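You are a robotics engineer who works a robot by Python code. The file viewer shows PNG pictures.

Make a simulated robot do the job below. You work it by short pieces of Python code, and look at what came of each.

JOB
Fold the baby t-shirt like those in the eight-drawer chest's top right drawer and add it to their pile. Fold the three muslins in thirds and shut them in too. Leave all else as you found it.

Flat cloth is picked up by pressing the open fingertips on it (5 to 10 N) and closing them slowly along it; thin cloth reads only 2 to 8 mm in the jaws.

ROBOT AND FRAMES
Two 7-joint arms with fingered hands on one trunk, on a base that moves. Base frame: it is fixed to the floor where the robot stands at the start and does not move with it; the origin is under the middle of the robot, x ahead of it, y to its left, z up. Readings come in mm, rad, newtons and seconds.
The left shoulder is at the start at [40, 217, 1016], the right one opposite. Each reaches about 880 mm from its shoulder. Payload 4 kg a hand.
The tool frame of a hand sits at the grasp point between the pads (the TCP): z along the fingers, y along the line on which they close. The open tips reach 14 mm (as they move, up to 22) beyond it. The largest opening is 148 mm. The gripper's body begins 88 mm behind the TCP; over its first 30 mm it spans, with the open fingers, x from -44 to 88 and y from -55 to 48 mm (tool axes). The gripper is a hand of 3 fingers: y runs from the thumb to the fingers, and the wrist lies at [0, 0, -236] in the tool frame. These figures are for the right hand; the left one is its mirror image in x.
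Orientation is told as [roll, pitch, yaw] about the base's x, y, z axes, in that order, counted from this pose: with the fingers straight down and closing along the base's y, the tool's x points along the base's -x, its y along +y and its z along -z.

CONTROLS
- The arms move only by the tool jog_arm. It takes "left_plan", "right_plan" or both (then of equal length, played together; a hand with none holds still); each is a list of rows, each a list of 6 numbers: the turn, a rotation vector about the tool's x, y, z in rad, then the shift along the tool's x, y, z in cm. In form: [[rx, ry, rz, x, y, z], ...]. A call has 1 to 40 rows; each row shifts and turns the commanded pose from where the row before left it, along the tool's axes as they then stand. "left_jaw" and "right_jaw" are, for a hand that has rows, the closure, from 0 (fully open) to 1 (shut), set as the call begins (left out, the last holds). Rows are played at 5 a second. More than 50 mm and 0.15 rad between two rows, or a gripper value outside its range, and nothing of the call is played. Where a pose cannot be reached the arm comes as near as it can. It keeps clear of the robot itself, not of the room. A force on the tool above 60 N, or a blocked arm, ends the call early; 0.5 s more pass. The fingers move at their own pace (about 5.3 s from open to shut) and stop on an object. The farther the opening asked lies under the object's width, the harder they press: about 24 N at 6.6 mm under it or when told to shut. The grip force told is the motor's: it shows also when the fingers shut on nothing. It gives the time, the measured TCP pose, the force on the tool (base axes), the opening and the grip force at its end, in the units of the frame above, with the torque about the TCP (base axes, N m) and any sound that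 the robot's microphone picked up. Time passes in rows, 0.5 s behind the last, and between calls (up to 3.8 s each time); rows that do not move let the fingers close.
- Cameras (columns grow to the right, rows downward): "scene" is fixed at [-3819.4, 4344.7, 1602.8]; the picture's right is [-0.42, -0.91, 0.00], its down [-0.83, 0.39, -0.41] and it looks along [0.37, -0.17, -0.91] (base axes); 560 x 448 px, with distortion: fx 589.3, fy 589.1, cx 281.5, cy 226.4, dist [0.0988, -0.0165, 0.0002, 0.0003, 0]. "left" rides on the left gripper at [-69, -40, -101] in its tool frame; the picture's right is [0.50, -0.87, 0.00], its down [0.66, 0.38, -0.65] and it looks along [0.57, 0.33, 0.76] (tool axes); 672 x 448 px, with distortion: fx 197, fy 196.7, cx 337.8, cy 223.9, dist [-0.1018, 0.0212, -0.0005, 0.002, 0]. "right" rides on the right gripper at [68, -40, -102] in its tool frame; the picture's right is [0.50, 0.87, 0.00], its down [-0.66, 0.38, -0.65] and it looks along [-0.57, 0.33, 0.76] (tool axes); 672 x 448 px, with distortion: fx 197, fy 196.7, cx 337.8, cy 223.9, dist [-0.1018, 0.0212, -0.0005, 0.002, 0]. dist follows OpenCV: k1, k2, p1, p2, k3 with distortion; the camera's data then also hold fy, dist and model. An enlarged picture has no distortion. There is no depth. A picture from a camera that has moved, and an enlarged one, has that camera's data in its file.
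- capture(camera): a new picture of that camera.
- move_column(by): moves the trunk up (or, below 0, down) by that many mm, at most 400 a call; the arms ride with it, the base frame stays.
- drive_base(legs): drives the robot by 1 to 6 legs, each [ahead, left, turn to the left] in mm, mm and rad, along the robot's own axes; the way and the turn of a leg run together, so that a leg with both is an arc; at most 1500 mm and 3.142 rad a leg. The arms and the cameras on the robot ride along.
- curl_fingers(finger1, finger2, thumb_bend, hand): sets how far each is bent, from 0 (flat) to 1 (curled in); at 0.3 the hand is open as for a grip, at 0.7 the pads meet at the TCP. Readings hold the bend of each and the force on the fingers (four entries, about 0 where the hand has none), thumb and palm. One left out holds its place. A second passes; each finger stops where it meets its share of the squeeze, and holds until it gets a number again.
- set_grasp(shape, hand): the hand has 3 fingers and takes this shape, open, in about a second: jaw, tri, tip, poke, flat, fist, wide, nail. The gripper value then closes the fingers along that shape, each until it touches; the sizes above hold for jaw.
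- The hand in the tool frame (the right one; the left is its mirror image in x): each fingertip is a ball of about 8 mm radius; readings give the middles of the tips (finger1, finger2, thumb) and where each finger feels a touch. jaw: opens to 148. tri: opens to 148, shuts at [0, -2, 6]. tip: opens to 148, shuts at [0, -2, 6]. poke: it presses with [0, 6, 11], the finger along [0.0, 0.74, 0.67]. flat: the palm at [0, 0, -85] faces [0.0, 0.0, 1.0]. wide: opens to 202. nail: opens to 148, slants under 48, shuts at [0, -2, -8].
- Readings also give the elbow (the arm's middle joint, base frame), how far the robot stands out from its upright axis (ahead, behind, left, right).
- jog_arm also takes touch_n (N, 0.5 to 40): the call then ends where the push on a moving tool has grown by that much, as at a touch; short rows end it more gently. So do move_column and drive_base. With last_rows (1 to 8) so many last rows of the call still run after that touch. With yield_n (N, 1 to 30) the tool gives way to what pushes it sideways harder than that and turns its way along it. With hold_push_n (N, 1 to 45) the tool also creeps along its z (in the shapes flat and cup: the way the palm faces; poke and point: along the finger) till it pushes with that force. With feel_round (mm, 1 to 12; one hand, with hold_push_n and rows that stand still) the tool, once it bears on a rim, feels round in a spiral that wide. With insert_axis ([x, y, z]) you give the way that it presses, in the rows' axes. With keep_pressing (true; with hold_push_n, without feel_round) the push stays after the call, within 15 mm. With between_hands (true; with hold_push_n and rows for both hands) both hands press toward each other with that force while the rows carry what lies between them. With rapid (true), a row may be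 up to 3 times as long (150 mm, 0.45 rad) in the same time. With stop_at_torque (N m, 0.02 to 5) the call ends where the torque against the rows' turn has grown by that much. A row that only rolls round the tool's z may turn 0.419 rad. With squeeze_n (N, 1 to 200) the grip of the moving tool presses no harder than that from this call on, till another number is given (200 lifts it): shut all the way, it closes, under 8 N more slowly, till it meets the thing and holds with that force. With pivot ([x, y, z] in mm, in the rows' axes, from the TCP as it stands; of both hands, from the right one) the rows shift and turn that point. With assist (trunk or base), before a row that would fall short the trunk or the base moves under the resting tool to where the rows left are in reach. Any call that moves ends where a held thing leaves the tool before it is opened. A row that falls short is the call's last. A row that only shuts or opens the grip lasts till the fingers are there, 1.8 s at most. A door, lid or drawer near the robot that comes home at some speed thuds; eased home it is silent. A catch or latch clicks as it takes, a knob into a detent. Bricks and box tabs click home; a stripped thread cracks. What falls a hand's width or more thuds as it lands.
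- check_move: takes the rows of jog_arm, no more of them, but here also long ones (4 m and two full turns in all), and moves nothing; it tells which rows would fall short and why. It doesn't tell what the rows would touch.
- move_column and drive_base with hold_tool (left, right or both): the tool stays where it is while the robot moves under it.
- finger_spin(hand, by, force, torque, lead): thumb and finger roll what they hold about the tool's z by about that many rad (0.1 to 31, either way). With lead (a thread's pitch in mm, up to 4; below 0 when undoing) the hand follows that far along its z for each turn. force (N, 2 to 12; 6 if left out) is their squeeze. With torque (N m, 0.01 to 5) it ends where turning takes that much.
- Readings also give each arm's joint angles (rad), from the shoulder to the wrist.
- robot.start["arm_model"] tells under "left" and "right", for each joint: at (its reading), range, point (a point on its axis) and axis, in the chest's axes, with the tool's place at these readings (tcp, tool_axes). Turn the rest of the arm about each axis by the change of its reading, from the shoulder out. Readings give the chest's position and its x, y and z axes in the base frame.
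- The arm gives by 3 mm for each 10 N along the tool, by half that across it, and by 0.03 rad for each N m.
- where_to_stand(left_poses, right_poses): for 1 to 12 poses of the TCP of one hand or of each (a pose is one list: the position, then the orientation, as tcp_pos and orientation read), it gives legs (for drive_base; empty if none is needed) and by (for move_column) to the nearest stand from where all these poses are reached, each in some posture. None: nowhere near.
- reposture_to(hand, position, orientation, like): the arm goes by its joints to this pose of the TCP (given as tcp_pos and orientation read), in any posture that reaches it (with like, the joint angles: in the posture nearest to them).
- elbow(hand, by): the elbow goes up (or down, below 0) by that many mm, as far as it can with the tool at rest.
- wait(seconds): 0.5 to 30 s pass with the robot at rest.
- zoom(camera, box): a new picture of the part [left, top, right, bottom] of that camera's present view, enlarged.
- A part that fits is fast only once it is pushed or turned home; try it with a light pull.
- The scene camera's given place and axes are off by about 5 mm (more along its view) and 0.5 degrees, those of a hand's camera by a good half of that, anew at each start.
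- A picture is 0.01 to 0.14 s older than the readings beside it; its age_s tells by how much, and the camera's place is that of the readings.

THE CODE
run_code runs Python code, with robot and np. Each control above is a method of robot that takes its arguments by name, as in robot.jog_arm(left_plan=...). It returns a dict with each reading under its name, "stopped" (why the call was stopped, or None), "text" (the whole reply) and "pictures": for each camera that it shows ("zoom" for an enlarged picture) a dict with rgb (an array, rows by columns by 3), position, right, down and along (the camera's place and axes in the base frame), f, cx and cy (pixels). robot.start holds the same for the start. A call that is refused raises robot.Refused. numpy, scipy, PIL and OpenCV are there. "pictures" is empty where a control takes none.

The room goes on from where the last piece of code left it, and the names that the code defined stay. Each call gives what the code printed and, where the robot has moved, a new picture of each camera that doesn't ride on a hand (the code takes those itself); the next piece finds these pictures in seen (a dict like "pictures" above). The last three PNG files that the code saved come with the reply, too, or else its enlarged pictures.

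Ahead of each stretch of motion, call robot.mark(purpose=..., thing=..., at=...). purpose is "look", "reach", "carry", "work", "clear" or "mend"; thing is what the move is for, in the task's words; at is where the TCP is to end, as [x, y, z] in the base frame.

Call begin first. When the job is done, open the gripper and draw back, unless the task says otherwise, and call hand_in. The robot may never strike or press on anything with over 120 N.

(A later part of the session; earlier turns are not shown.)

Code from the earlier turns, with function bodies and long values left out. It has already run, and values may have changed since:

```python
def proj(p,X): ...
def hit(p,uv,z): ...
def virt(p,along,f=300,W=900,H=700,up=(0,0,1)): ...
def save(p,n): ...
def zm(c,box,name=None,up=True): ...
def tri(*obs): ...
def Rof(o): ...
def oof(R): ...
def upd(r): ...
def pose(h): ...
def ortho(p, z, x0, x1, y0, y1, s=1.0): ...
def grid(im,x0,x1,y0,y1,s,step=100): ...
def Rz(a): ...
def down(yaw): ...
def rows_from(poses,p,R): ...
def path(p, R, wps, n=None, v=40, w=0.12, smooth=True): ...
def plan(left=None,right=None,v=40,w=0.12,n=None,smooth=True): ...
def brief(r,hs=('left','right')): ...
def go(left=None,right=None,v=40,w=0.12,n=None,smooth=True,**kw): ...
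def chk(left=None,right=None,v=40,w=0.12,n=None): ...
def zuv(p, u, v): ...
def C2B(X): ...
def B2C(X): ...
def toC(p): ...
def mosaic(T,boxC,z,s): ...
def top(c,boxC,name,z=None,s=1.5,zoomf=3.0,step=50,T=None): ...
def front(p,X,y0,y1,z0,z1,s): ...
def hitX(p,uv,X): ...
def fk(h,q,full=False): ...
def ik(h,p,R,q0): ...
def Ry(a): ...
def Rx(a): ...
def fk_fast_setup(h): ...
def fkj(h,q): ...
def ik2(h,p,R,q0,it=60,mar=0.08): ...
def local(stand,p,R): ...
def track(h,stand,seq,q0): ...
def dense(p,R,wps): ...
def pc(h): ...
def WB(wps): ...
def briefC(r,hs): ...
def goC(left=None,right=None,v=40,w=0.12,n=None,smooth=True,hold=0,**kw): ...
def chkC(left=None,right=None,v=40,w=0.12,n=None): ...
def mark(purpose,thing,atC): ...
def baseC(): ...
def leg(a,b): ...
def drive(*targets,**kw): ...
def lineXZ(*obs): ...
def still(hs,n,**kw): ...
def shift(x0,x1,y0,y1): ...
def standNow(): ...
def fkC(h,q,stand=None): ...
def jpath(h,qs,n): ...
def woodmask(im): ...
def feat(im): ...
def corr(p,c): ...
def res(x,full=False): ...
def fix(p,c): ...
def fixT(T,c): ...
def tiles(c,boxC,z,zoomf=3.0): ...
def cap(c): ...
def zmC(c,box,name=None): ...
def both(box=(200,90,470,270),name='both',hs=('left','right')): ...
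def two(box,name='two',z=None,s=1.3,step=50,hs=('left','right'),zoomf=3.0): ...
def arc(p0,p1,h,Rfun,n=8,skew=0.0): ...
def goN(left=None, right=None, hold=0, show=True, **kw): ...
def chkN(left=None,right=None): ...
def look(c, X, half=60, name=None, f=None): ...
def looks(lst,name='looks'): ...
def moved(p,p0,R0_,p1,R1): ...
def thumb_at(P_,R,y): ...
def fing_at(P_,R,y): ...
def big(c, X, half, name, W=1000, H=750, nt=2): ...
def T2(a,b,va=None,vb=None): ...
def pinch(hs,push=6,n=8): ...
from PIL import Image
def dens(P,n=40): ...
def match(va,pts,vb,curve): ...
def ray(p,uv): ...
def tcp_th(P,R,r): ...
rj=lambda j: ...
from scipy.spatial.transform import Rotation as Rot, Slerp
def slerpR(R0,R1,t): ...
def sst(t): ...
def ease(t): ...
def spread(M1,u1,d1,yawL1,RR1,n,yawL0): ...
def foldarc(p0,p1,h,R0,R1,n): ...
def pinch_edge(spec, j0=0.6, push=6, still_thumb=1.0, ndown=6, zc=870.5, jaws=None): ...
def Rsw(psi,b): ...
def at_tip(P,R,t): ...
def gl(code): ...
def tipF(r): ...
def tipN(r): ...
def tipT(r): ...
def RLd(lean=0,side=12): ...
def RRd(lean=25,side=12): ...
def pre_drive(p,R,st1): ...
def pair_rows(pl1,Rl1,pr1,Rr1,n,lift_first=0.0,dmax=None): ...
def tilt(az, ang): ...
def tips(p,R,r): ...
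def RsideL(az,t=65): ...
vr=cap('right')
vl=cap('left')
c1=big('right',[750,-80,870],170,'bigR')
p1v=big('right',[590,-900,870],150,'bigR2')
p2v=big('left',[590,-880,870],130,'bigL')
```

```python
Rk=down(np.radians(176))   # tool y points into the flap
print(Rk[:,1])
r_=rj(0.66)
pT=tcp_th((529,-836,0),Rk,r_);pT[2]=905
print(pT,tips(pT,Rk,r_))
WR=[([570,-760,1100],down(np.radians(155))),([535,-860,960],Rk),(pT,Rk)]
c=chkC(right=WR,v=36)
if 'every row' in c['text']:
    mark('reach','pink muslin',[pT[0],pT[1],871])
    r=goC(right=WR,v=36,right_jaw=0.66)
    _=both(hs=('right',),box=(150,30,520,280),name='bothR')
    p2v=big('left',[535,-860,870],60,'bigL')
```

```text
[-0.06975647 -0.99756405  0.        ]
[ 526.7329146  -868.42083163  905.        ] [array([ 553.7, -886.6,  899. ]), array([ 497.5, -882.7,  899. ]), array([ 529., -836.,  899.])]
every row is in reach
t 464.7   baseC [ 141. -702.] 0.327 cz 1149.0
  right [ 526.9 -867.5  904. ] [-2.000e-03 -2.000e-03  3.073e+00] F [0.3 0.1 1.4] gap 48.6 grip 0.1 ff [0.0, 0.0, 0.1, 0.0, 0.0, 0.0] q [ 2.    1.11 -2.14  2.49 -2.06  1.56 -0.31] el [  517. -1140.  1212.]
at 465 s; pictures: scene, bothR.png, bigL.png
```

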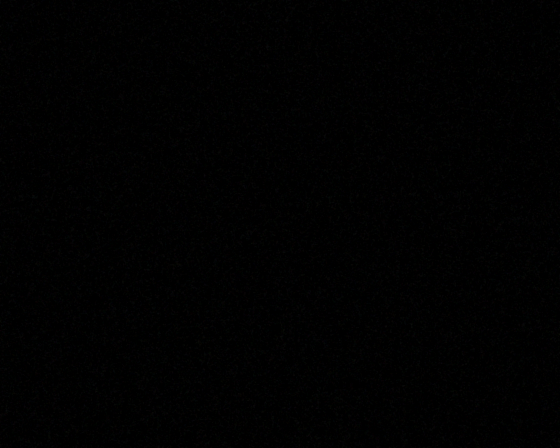

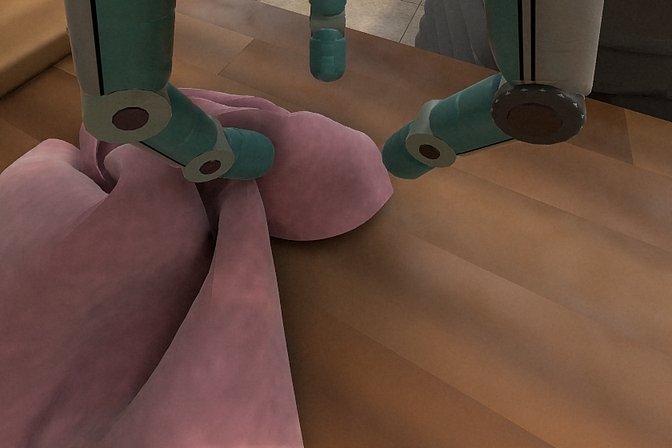

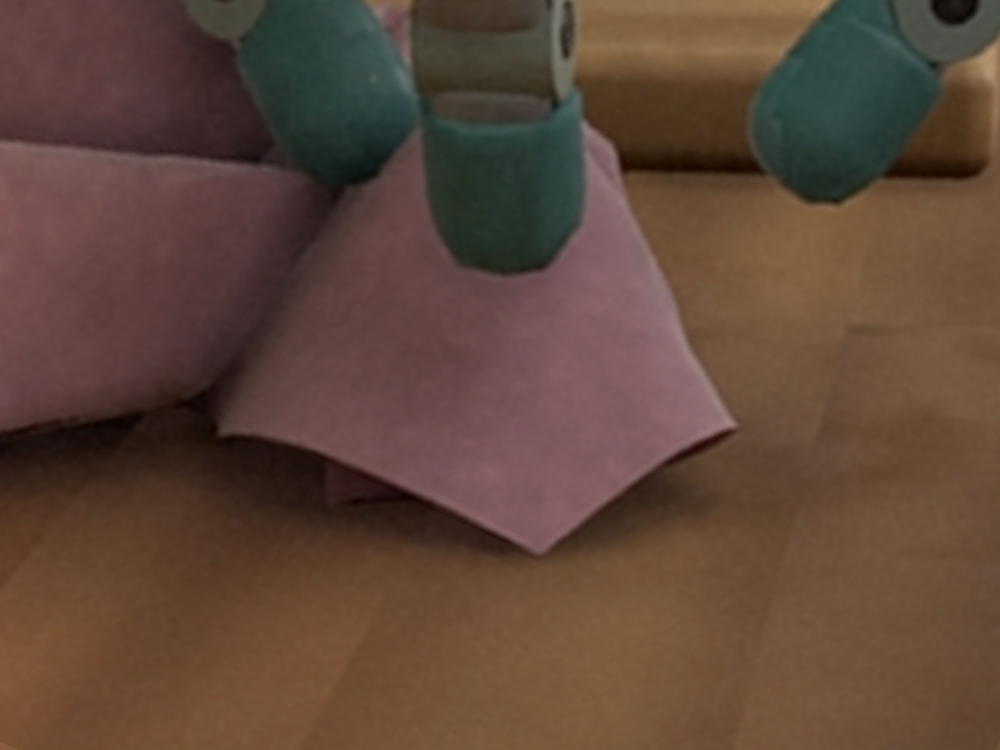

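```python
Rk=down(np.radians(192))
r=pinch_edge({'right':((529.5,-836),Rk)},j0=0.7,ndown=7,still_thumb=0.0,zc=871)
_=both(hs=('right',),name='bothR')
p2v=big('left',[535,-860,870],60,'bigL')
```

```text
t 466.4   baseC [ 141. -702.] 0.327 cz 1149.5
  right [ 536.4 -865.1  871.7] [ 2.000e-03 -3.000e-03 -2.934e+00] F [-0.2  0.8  1.5] gap 42.9 grip 0.1 ff [0.0, 0.1, 0.0, 0.1, 0.1, 0.0] q [ 1.9   1.09 -2.16  2.44 -2.14  1.51 -0.56] el [  527. -1131.  1196.]
t 467.4   baseC [ 141. -702.] 0.327 cz 1149.6
  right [ 536.1 -864.6  870.5] [ 0.003  0.    -2.934] F [-0.1  0.   4.7] gap 45.1 grip 0.0 ff [0.1, 0.0, 0.1, 0.0, 0.0, 0.1] q [ 1.89  1.09 -2.16  2.44 -2.15  1.5  -0.55] el [  528. -1131.  1196.]
  >> left_mean force: [0.49, -1.03, -0.59]
  >> right_mean force: [0.48, 0.2, 3.38]
t 469.9   baseC [ 141. -702.] 0.327 cz 1149.5
  right [ 536.  -864.3  871.2] [ 3.000e-03 -2.000e-03 -2.934e+00] F [-0.6  0.7  5. ] gap 1.0 grip 23.9 ff [0.0, 0.0, 0.1, 0.1, 0.1, 0.1] q [ 1.9   1.09 -2.16  2.44 -2.14  1.51 -0.55] el [  528. -1131.  1196.]
  >> left_mean force: [0.48, -1.04, -0.62]
  >> right_mean force: [0.27, 0.16, 6.66]
at 470 s; pictures: scene, bothR.png, bigL.png
```

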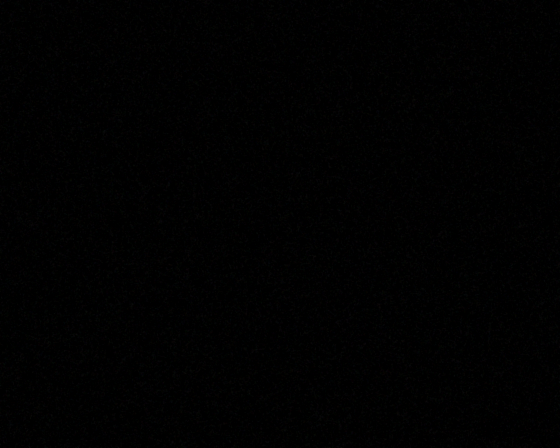

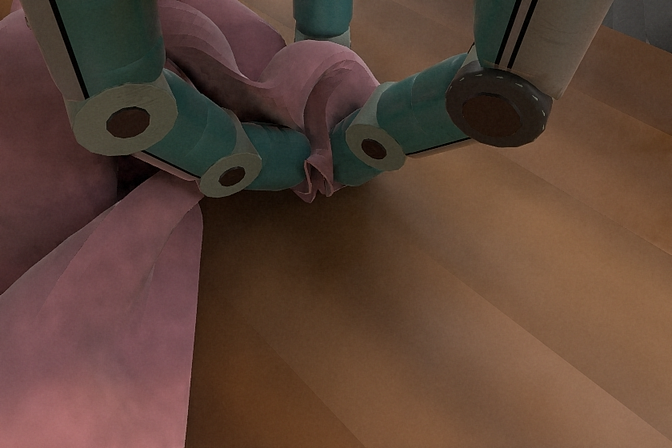

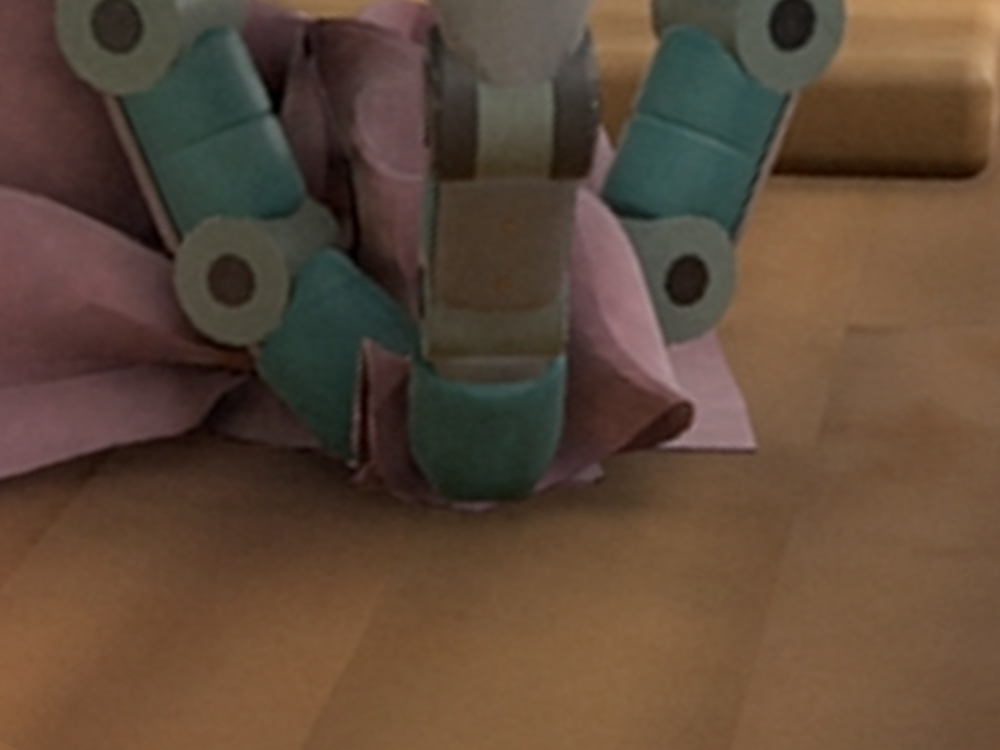

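```python
mark('work','pink muslin',[605,-630,1240])
WR=[([548,-866,960],down(np.radians(185))),([570,-830,1110],down(np.radians(160))),([595,-720,1215],down(np.radians(130))),([605,-630,1240],down(np.radians(110)))]
c=chkC(right=WR,v=28)
if 'every row' in c['text']:
    r=goC(right=WR,v=28)
    a=big('left',[605,-630,1060],240,'bigL')
    b=big('right',[605,-630,1000],150,'bigR')
```

```text
every row is in reach
t 474.4   baseC [ 141. -702.] 0.327 cz 1150.0
  right [ 604.2 -631.3 1239. ] [-0.004  0.     1.922] F [ 0.  -0.9  0.4] gap 1.3 grip 24.1 ff [0.1, 0.1, 0.0, 0.0, 0.1, 0.1] q [ 2.39  0.3  -1.85  1.34 -1.58  2.17  0.22] el [ 513. -892. 1407.]
at 478 s; pictures: scene, bigL.png, bigR.png
```

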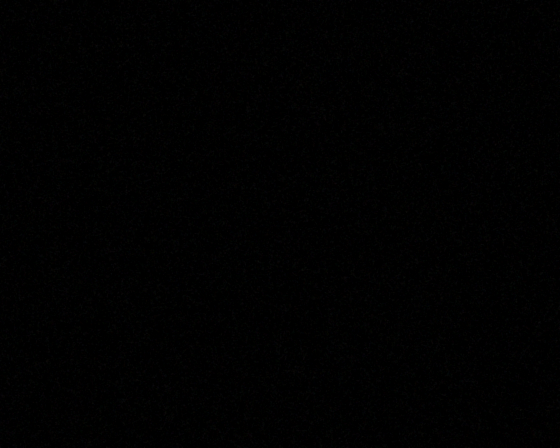

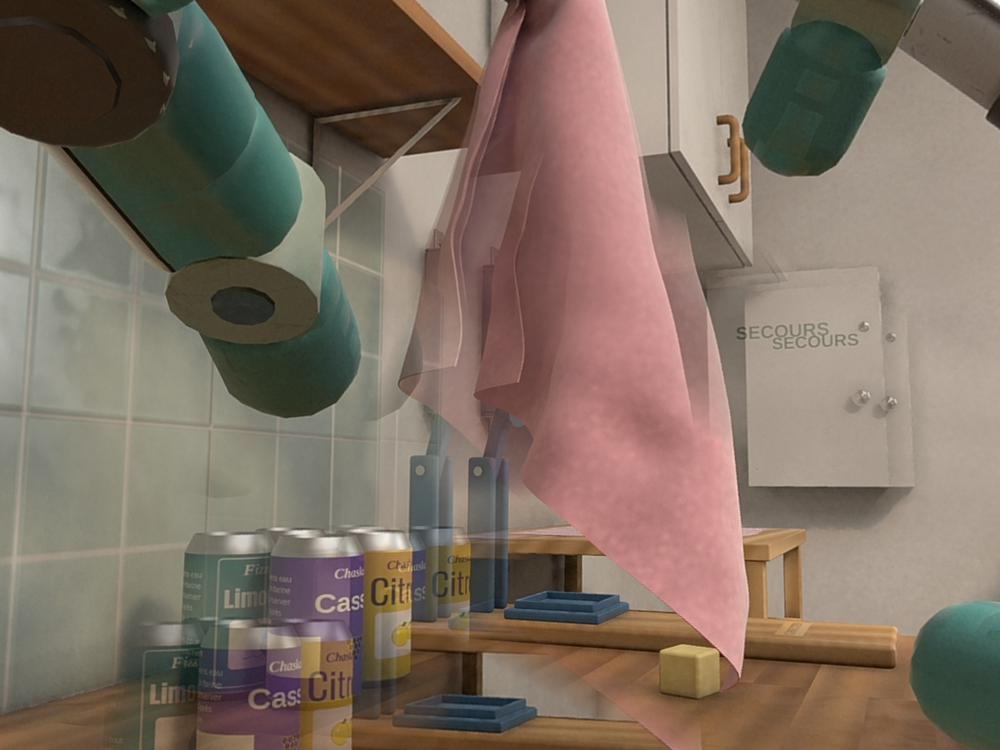

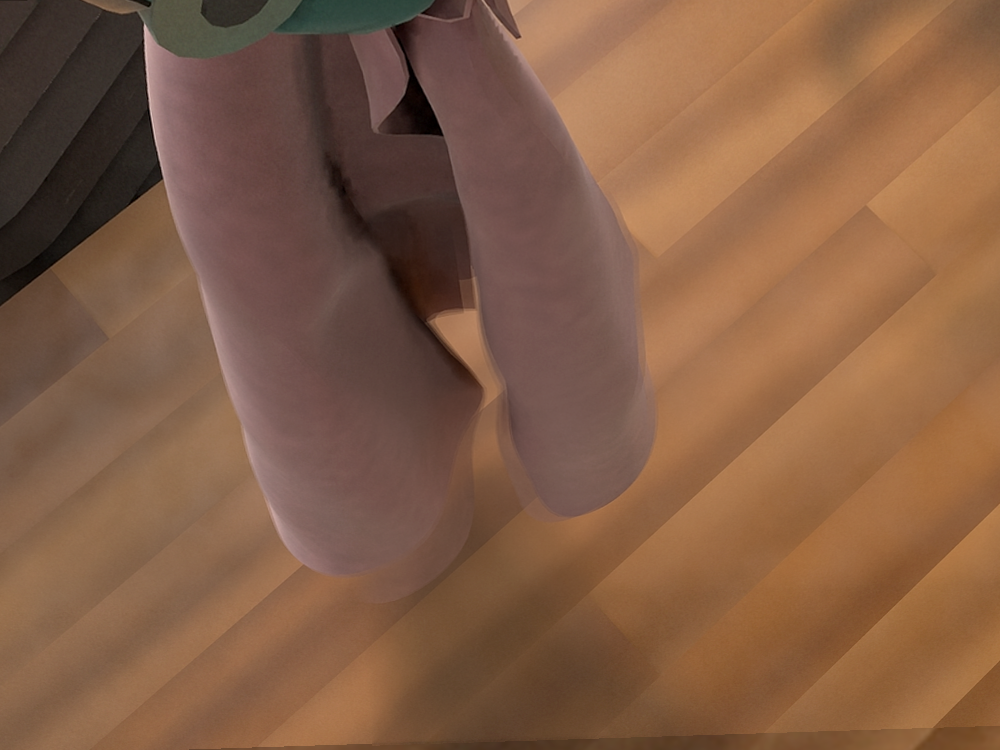

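```python
a=big('left',[605,-630,1090],220,'bigL')
b=big('right',[605,-630,1000],150,'bigR')
_=both(hs=('right',),name='bothR')
```

```text
at 478 s; pictures: bigL.png, bigR.png, bothR.png
```

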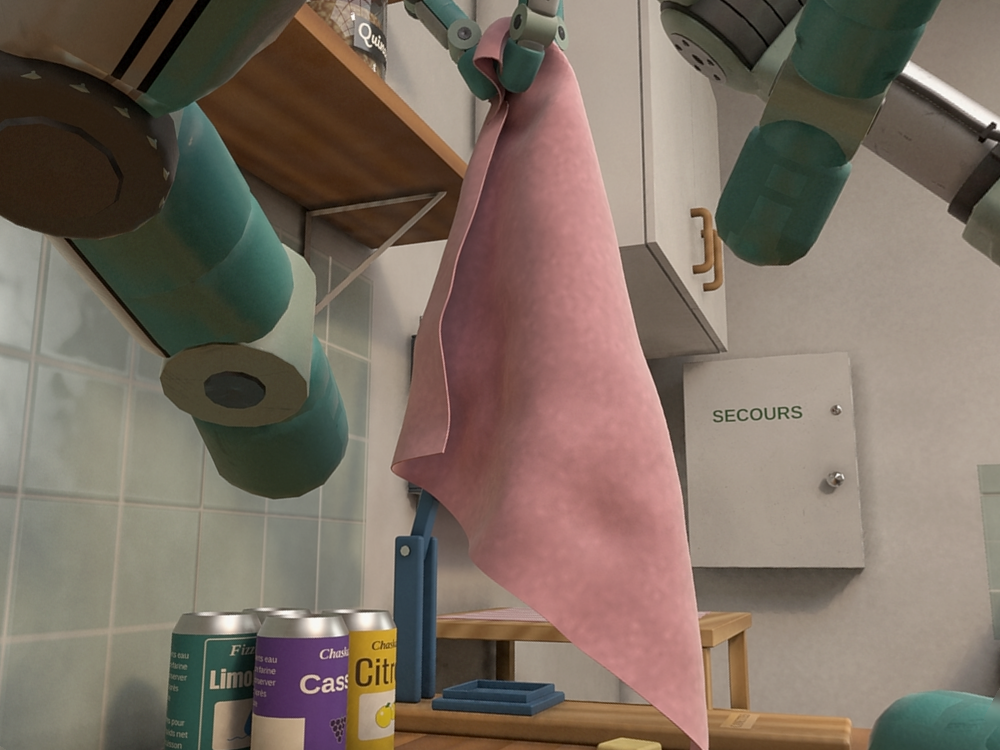

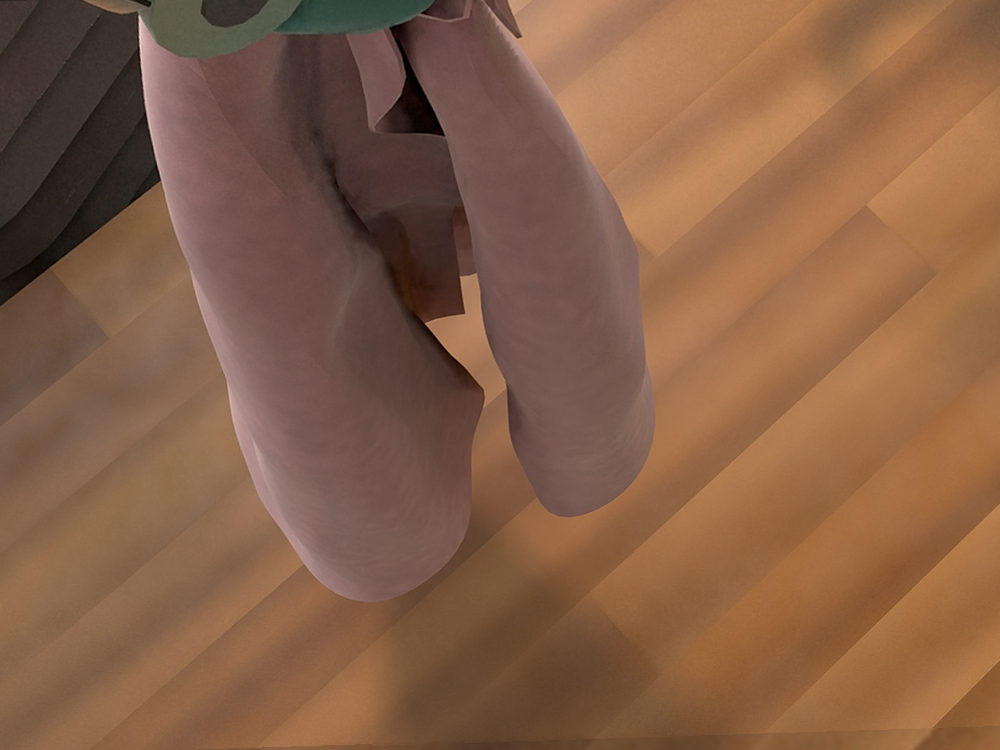

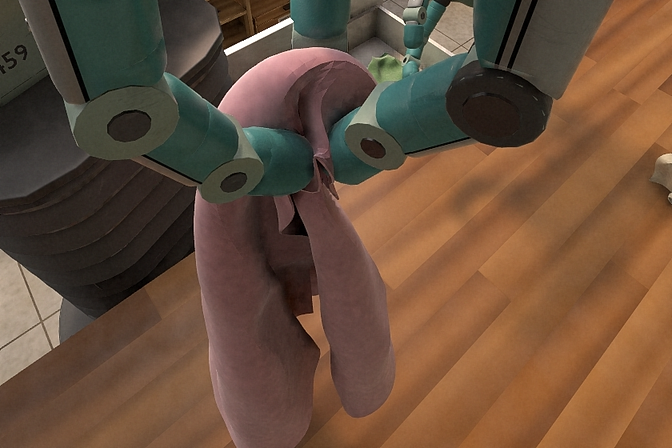

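```python
print(a['position'],b['position'])
sil=[(490,20),(560,110),(610,200),(637,245),(640,330),(655,420),(640,480),(570,517)]
match(a,[(443,452),(449,410),(441,330),(458,265),(480,190),(392,468),(405,420),(420,330)],b,sil)
from PIL import ImageDraw
def epi(va,uv,vb,img_name,pts):
    im=Image.fromarray(vb['rgb']).convert('RGB');d=ImageDraw.Draw(im)
    for u_ in pts:
        r_=ray(va,u_);P=[va['position']+r_*t for t in np.arange(330,480,10)]
        Q=[proj(vb,p_) for p_ in P]
        for p_,q_ in zip(P,Q):
            q_=np.ravel(q_);d.ellipse([q_[0]-2,q_[1]-2,q_[0]+2,q_[1]+2],fill=(255,255,0));d.text((q_[0]+4,q_[1]),'%d'%p_[1],fill=(0,255,255))
    im.save(img_name)
epi(a,None,b,'epi.png',[(443,452),(392,468)])
```

```text
[ 461.06888599 -253.33387702 1008.51281655] [ 664.63362252 -683.12781032 1338.81027377]
(443, 452) [ 614. -590. 1052.] 0.1 [637. 256.]
(449, 410) [ 613. -594. 1069.] 0.0 [633. 238.]
(441, 330) [ 624. -608. 1107.] 0.0 [637. 256.]
(458, 265) [ 619. -614. 1137.] 0.0 [613. 204.]
(480, 190) [ 612. -623. 1175.] 0.1 [564. 117.]
(392, 468) [ 656. -628. 1051.] 0.0 [642. 471.]
(405, 420) [ 656. -640. 1074.] 0.0 [616. 493.]
(420, 330) [ 641. -623. 1112.] 0.0 [644. 355.]
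at 478 s; pictures: epi.png
```

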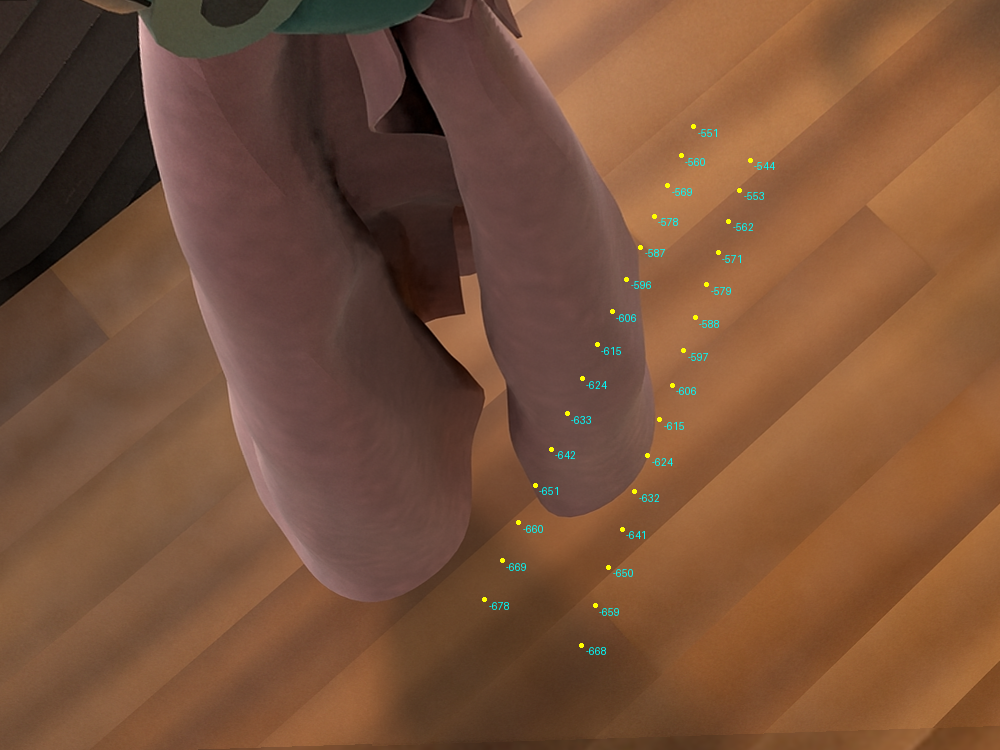

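```python
Rg=RsideL(-50,70)
G=np.array([626,-604,1069.])
pre=G-Rg[:,2]*75+Rg[:,1]*4
print(pre)
ok=chkN(left=[(pre,Rg),(G,Rg)])
if ok:
    mark('reach','pink muslin',G)
    r=goC(left=[(pre,Rg)],v=28,left_jaw=0.74)
    a2=big('left',[620,-600,1075],60,'bigL')
    b2=big('right',[610,-600,1060],70,'bigR')
```

```text
[ 577.63411421 -552.58267716 1094.65151075]
every row is in reach
t 480.5   baseC [ 141. -702.] 0.327 cz 1150.0
  left [ 578.  -553.8 1094.8] [-0.009  1.22   2.26 ] F [-0.1 -1.1 -0.1] gap 38.4 grip 0.1 ff [0.0, 0.1, 0.0, 0.1, 0.1, 0.1] q [ 0.99  0.62 -0.66  2.26 -2.2   1.25  1.4 ] el [ 303. -212. 1001.]
at 480 s; pictures: scene, bigL.png, bigR.png
```

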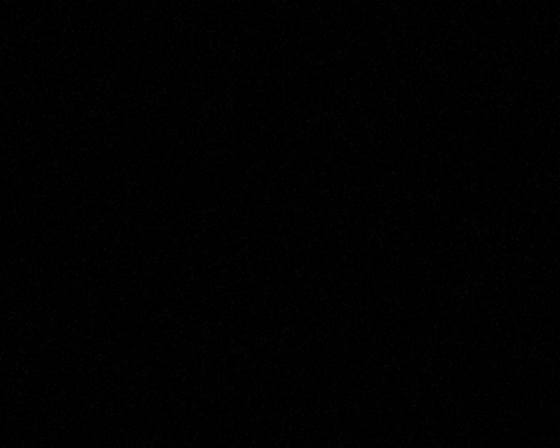

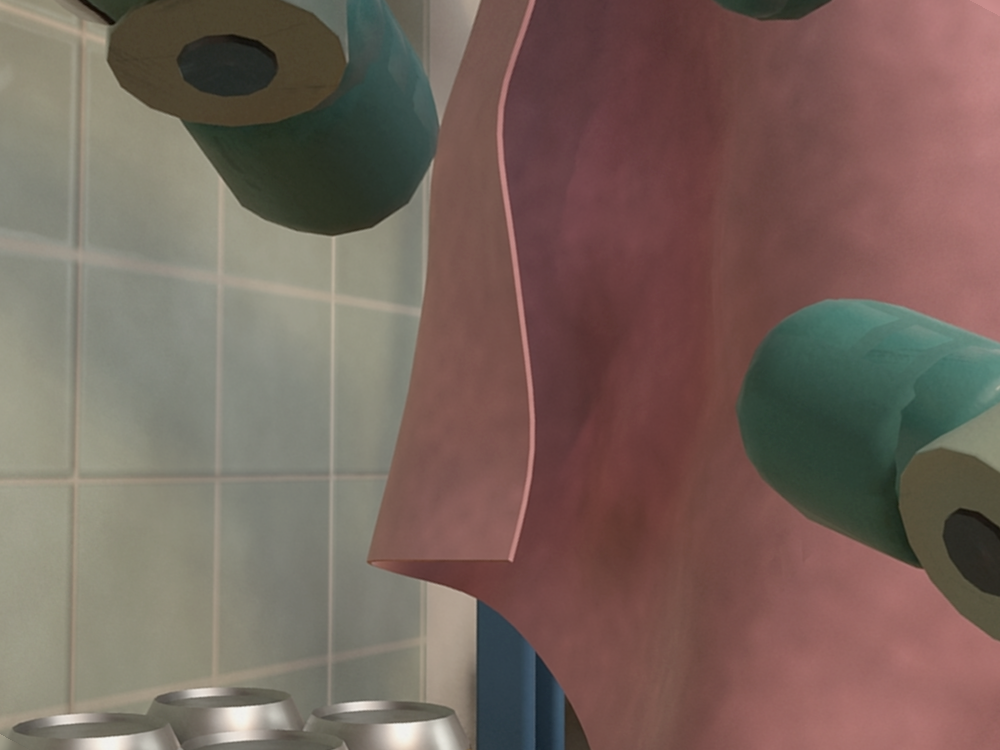

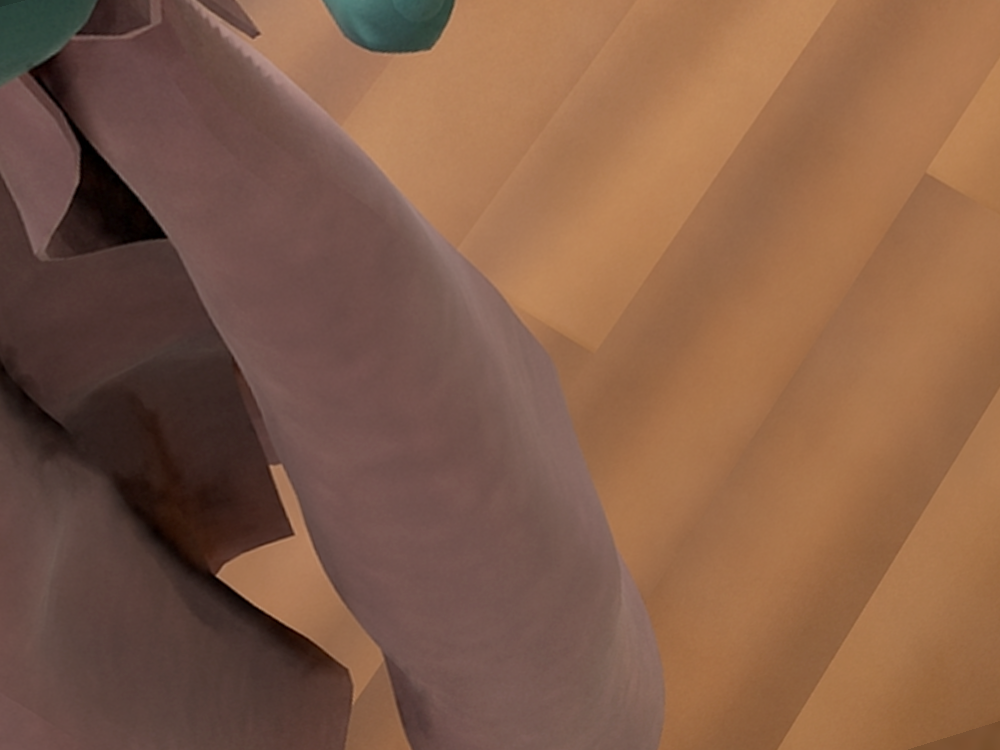

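```python
print(tri((a,(443,452)),(a2,(512,561))),a2['position'])
print(tri((a,(392,468)),(a2,(368,564))))
match(a2,[(533,440),(520,300),(500,130)],a,[(443,452),(449,410),(441,330),(458,265),(480,190)])
```

```text
(array([ 617.48064332, -598.09784949, 1052.99325774]), [0.07608031570421557, 0.0760803157042914]) [ 532.90216659 -435.68906197 1064.0698994 ]
(array([ 653.66509914, -623.31357532, 1050.18130311]), [0.026107580458467824, 0.026107580458352674])
(533, 440) [ 629. -626. 1068.] 0.0 [447. 427.]
(520, 300) [ 618. -601. 1084.] 0.1 [446. 378.]
(500, 130) [ 620. -601. 1105.] 0.0 [441. 330.]
at 480 s; pictures: none, as the robot has not moved
```

```python
Rg=RsideL(-46,70)
G=np.array([631.5,-609.5,1071.])-Rg[:,2]*6
W=[(G-Rg[:,2]*35+Rg[:,1]*4,Rg),(G+Rg[:,1]*3,Rg)]
r=goC(left=W,v=13)
pl,Rl=pc('left')
r=goN(left=[(pl+(G-pl)*min(1,(i+1)/5),Rg) for i in range(7)],left_jaw=1.0)
_=both(hs=('left',),name='bothL')
b2=big('right',[620,-605,1070],70,'bigR')
```

```text
t 482.3   baseC [ 141. -702.] 0.327 cz 1150.0
  left [ 624.5 -607.  1073. ] [0.005 1.22  2.344] F [-0.5 -1.2 -0.1] gap 38.4 grip 0.1 ff [0.0, 0.0, 0.0, 0.1, 0.0, 0.0] q [ 1.    0.44 -0.79  2.19 -2.49  1.27  1.52] el [ 349. -262.  986.]
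t 484.3   baseC [ 141. -702.] 0.327 cz 1150.0
  left [ 627.7 -605.6 1073.1] [0.005 1.22  2.344] F [-0.  -1.6  0.2] gap 0.0 grip 12.1 ff [0.0, 0.1, 0.0, 0.1, 0.0, 0.1] q [ 1.    0.44 -0.79  2.17 -2.48  1.27  1.5 ] el [ 350. -262.  986.]
  >> left_mean force: [0.3, -1.56, 0.04]
  >> right_mean force: [0.35, -0.04, 0.4]
at 486 s; pictures: scene, bothL.png, bigR.png
```

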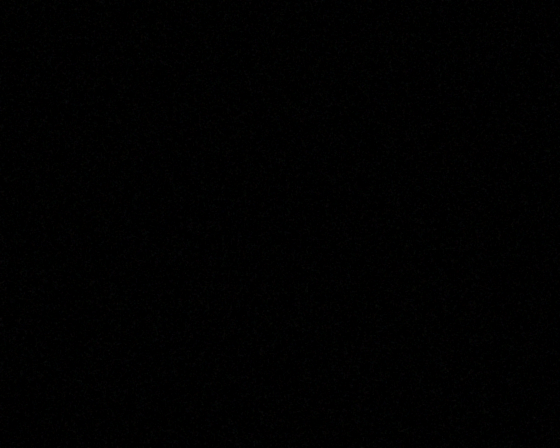

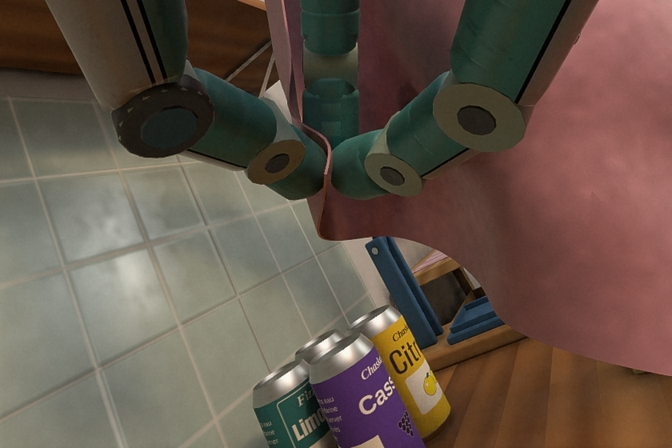

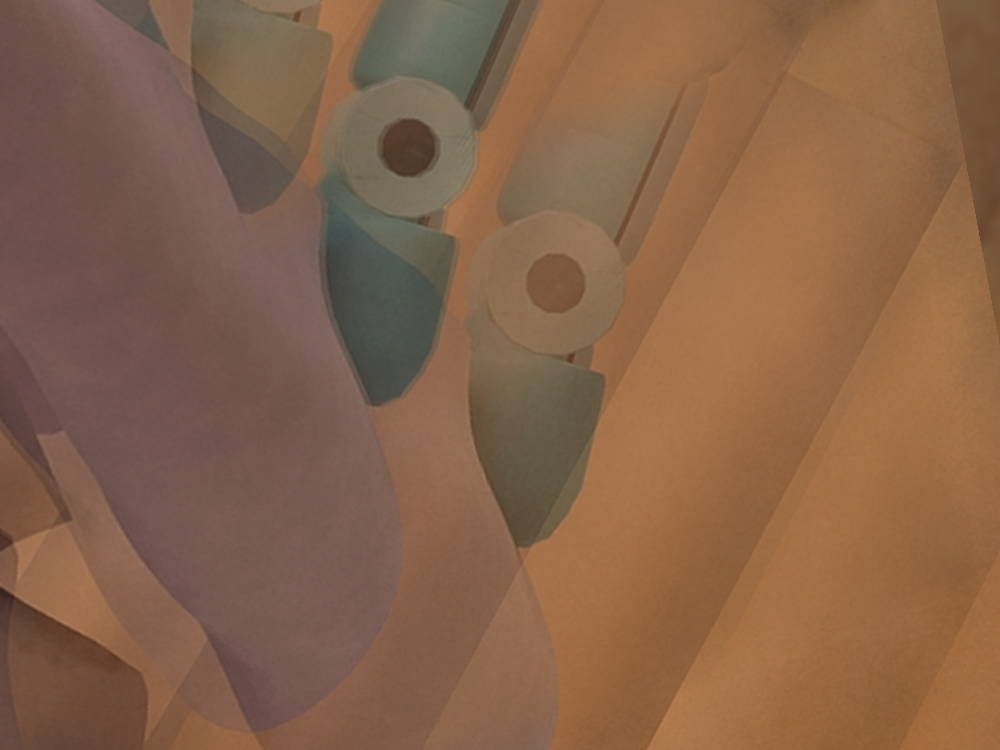

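```python
def swing(M1,u1,d1,RL1,RR1,n,dip=10,via=None):
    pl,Rl=pc('left');pr,Rr=pc('right')
    al=pl+Rl[:,2]*6;ar=pr+Rr[:,2]*6
    M0=(al+ar)/2;u0=(al-ar);d0=np.linalg.norm(u0);u0/=d0
    u1=np.array(u1,float);u1/=np.linalg.norm(u1)
    def sl(x,y,t):
        ax=np.cross(x,y);ang=np.arctan2(np.linalg.norm(ax),x@y);ax/=np.linalg.norm(ax)
        return Rot.from_rotvec(ax*ang*t).apply(x)
    L_=[];R_=[]
    for i in range(1,n+1):
        t=ease(i/n)
        if via is None: u_=sl(u0,u1,t)
        else:
            vv=np.array(via,float);u_=sl(sl(u0,vv,t),sl(vv,u1,t),t) if 0<t<1 else u1
        M_=M0+(np.array(M1)-M0)*t;d=d0+(d1-d0)*t-dip*np.sin(np.pi*t)
        Ra=slerpR(Rl,RL1,t);Rb=slerpR(Rr,RR1,t)
        L_.append((M_+u_*d/2-Ra[:,2]*6,Ra));R_.append((M_-u_*d/2-Rb[:,2]*6,Rb))
    print('d0',round(d0,1))
    return L_,R_
def RsideR(az,t=65): return Rz(np.radians(az-90))@Rx(np.radians(t))@down(np.pi/2)
L,Rr_=swing([575,-530,1195],[0,0.68,0.73],160,Rx(-np.radians(8))@down(np.pi/2),RsideR(90,50),18,dip=4,via=[0,1,0])
print([(np.round(l[0]),np.round(r_[0])) for l,r_ in zip(L,Rr_)][::4])
ok=chkN(left=L,right=Rr_)
```

```text
d0 165.6
[(array([ 626., -595., 1076.]), array([ 604., -637., 1239.])), (array([ 615., -539., 1108.]), array([ 598., -657., 1225.])), (array([ 600., -494., 1166.]), array([ 592., -656., 1191.])), (array([ 585., -476., 1222.]), array([ 584., -628., 1158.])), (array([ 576., -474., 1255.]), array([ 576., -595., 1142.]))]
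every row is in reach
at 486 s; pictures: scene
```

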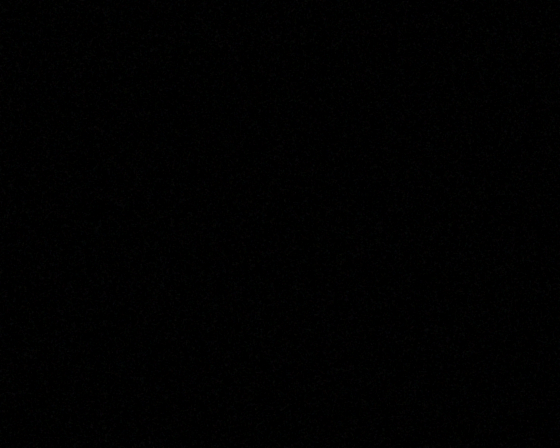

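```python
mark('work','pink muslin',L[-1][0])
r=goN(left=L,right=Rr_)
vr=cap('right');vl=cap('left')
Image.fromarray(np.hstack([vl['rgb'],vr['rgb']])).save('raw.png')
```

```text
t 489.7   baseC [ 141. -702.] 0.327 cz 1149.5
  left [ 576.1 -474.7 1259.5] [-0.003  0.138  1.571] F [ 2.  -1.2 -3.4] gap 0.0 grip 24.2 ff [0.0, 0.0, 0.1, 0.0, 0.0, 0.0] q [ 2.23  0.3  -1.57  1.14 -1.87  2.44 -0.27] el [ 352. -319. 1369.]
  right [ 574.5 -590.  1142.2] [ 0.009 -0.878  1.566] F [0.5 1.9 2.6] gap 1.3 grip 23.6 ff [0.1, 0.1, 0.0, 0.0, 0.0, 0.0] q [ 1.87  0.82 -1.44  2.13 -1.6   1.03  1.45] el [  574. -1045.  1235.]
at 490 s; pictures: scene, raw.png
```

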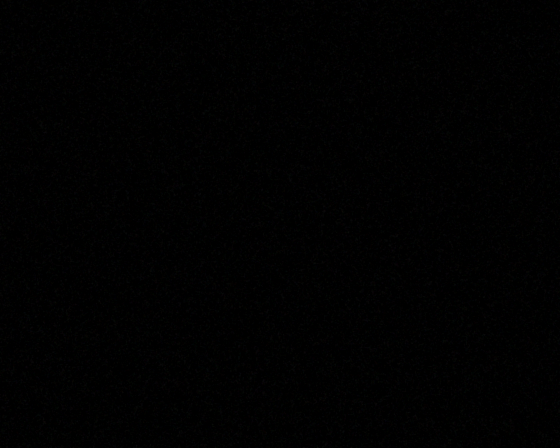

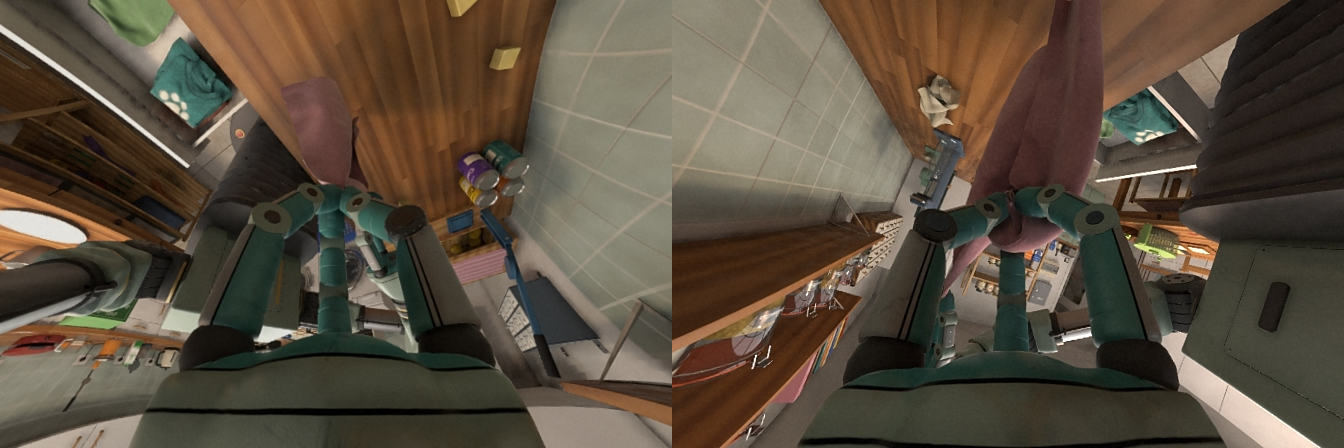

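```python
pr,Rr=pc('right')
rows=[(pr+np.array([0,2,0.]),Rr),(pr+np.array([0,3,0.]),Rr),(pr+np.array([0,2,1.]),Rr),(pr+np.array([0,-4,4.]),Rr)]
p_a=rows[-1][0];p_b=np.array([575,-690,1160.]);p_c=np.array([575,-725,1040.])
for i in range(1,11):
    t=ease(i/10);rows.append(((1-t)**2*p_a+2*t*(1-t)*p_b+t*t*p_c,slerpR(Rr,RsideR(90,65),t)))
mark('clear','pink muslin',p_c)
r=goN(right=rows,right_jaw=0.5)
```

```text
t 493.6   baseC [ 141. -702.] 0.327 cz 1149.5
  right [ 575.5 -726.3 1038.5] [-0.009 -1.129  1.574] F [ 0.9  0.5 -0.4] gap 74.6 grip 0.1 ff [0.0, 0.0, 0.0, 0.0, 0.1, 0.1] q [ 1.37  1.37 -1.38  2.32 -1.24  0.63  0.82] el [  460. -1197.  1136.]
at 494 s; pictures: scene
```

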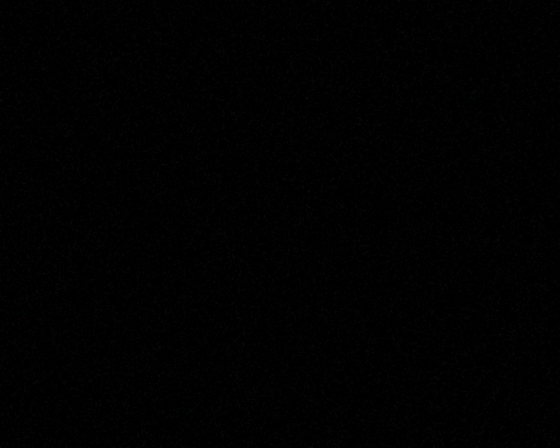

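```python
a=big('right',[575,-475,1070],220,'bigR')
b=big('left',[575,-475,1000],150,'bigL')
```

```text
at 498 s; pictures: bigR.png, bigL.png
```

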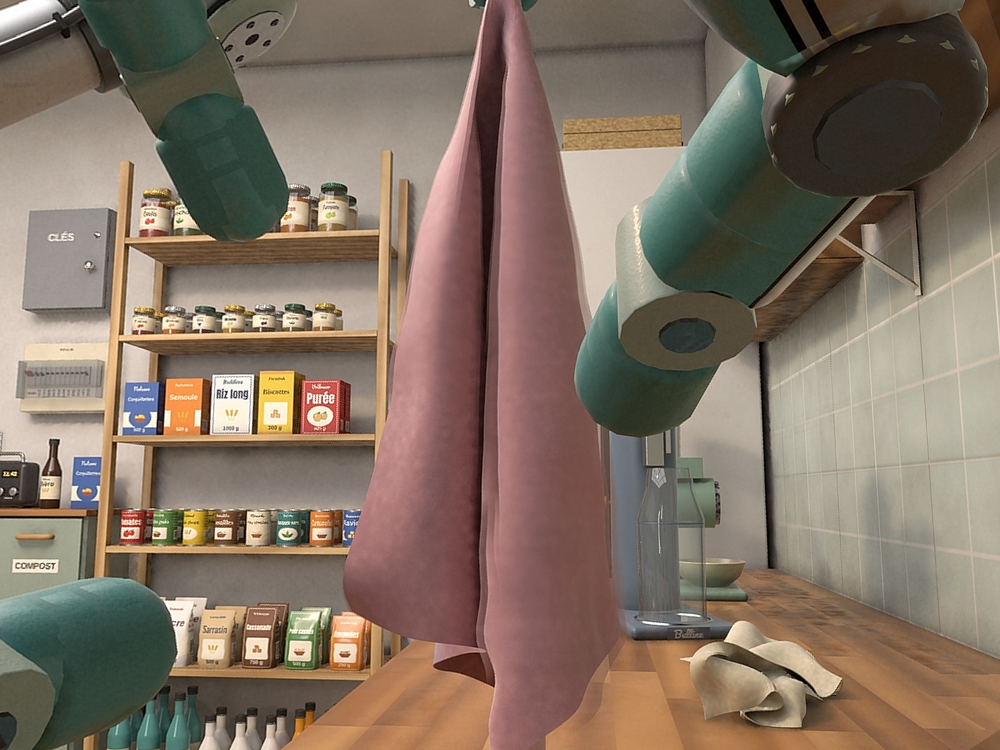

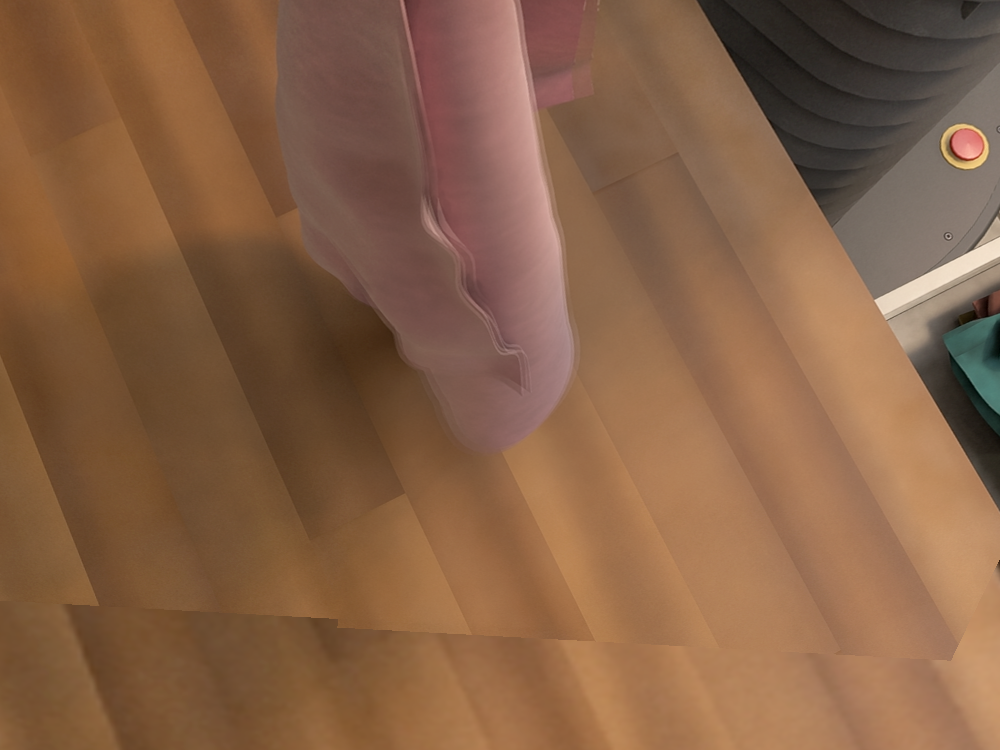

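```python
a=big('right',[530,-510,1020],100,'bigR')
b=big('left',[540,-510,1010],110,'bigL')
print(a['position'],b['position'])
```

```text
[ 614.16379503 -847.36028459 1018.55496365] [ 616.37873121 -391.49301799 1350.82631591]
at 499 s; pictures: bigR.png, bigL.png
```

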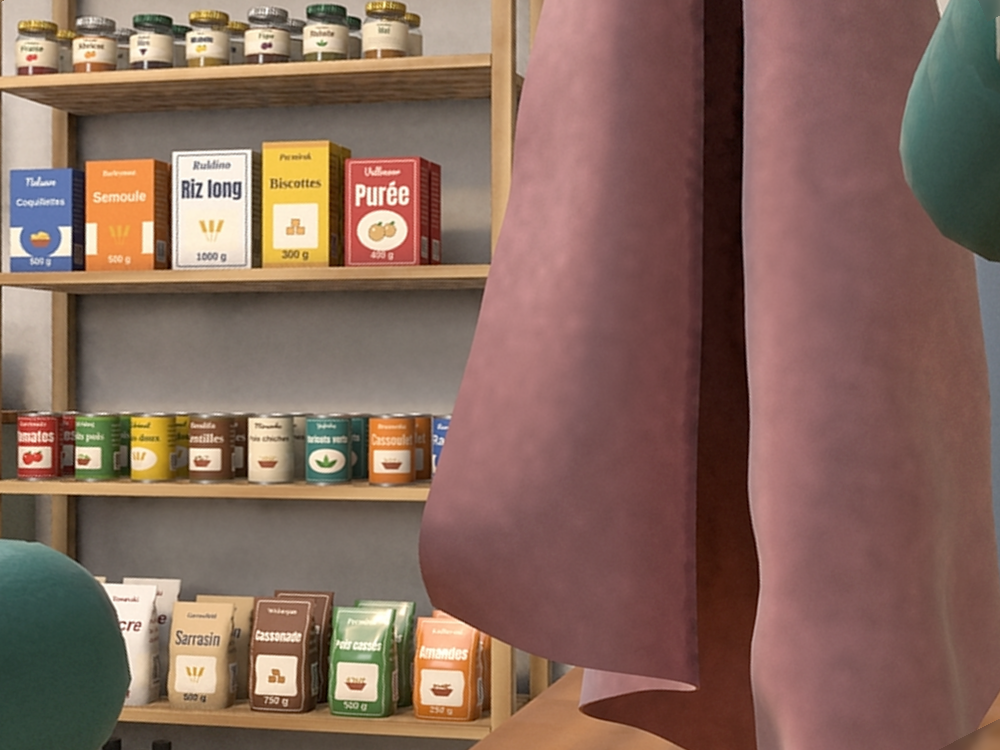

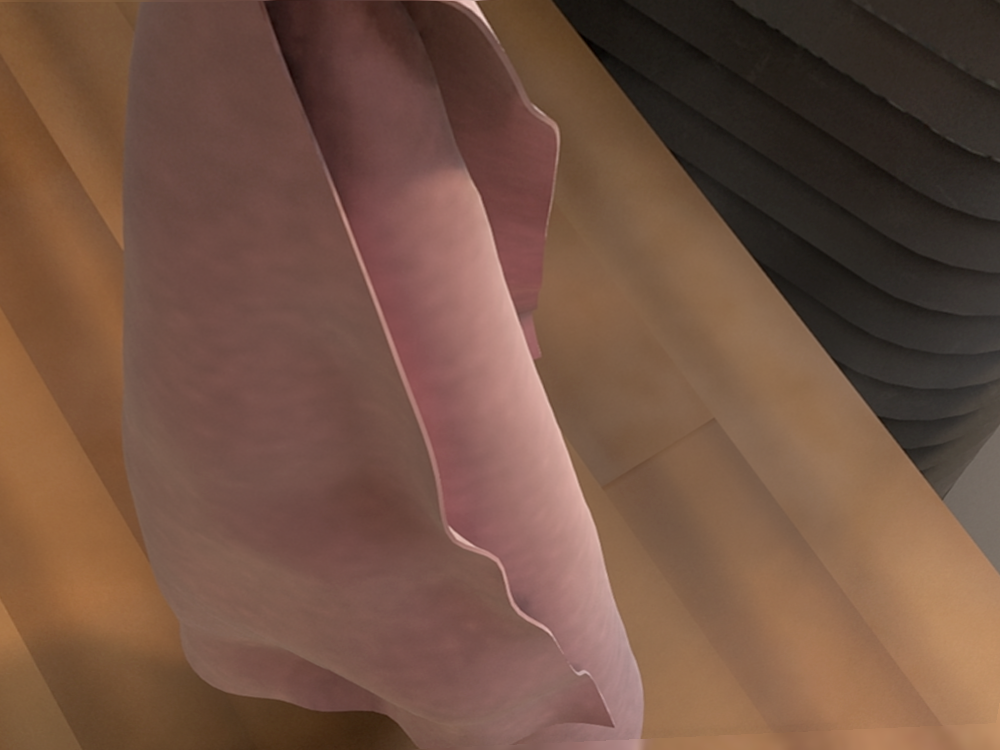

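```python
print(tri((a,(435,605)),(b,(540,357))))
print(tri((a,(420,550)),(b,(539,305))))
match(a,[(520,110),(490,265),(465,370),(440,450),(421,530),(423,580),(436,606)],b,[(440,0),(480,15),(535,105),(557,130),(540,305),(530,320),(540,357)])
def epi(va,vb,pts,name,t0=280,t1=420):
    im=Image.fromarray(vb['rgb']).convert('RGB');d=ImageDraw.Draw(im)
    for u_ in pts:
        r_=ray(va,u_)
        for t in np.arange(t0,t1,10):
            p_=va['position']+r_*t;q_=np.ravel(proj(vb,p_));d.ellipse([q_[0]-2,q_[1]-2,q_[0]+2,q_[1]+2],fill=(255,255,0));d.text((q_[0]+4,q_[1]),'%d,%d'%(p_[0],p_[1]),fill=(0,255,255))
    im.save(name)
epi(a,b,[(436,606),(560,662),(697,688)],'epi.png')
```

```text
(array([ 520.53658429, -521.19805872,  974.86723626]), [0.8207368694386172, 0.8207368694386392])
(array([ 517.91922343, -527.99152698,  986.68490595]), [0.7981993621519042, 0.7981993621520482])
(520, 110) [ 533. -505. 1074.] 0.1 [546. 244.]
(490, 265) [ 528. -512. 1042.] 0.1 [543. 279.]
(465, 370) [ 525. -517. 1021.] 0.2 [541. 296.]
(440, 450) [ 521. -522. 1005.] 0.2 [540. 301.]
(421, 530) [ 518. -527.  990.] 0.0 [538. 307.]
(423, 580) [ 519. -528.  981.] 0.0 [530. 320.]
(436, 606) [ 521. -523.  975.] 0.0 [537. 347.]
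at 499 s; pictures: epi.png
```

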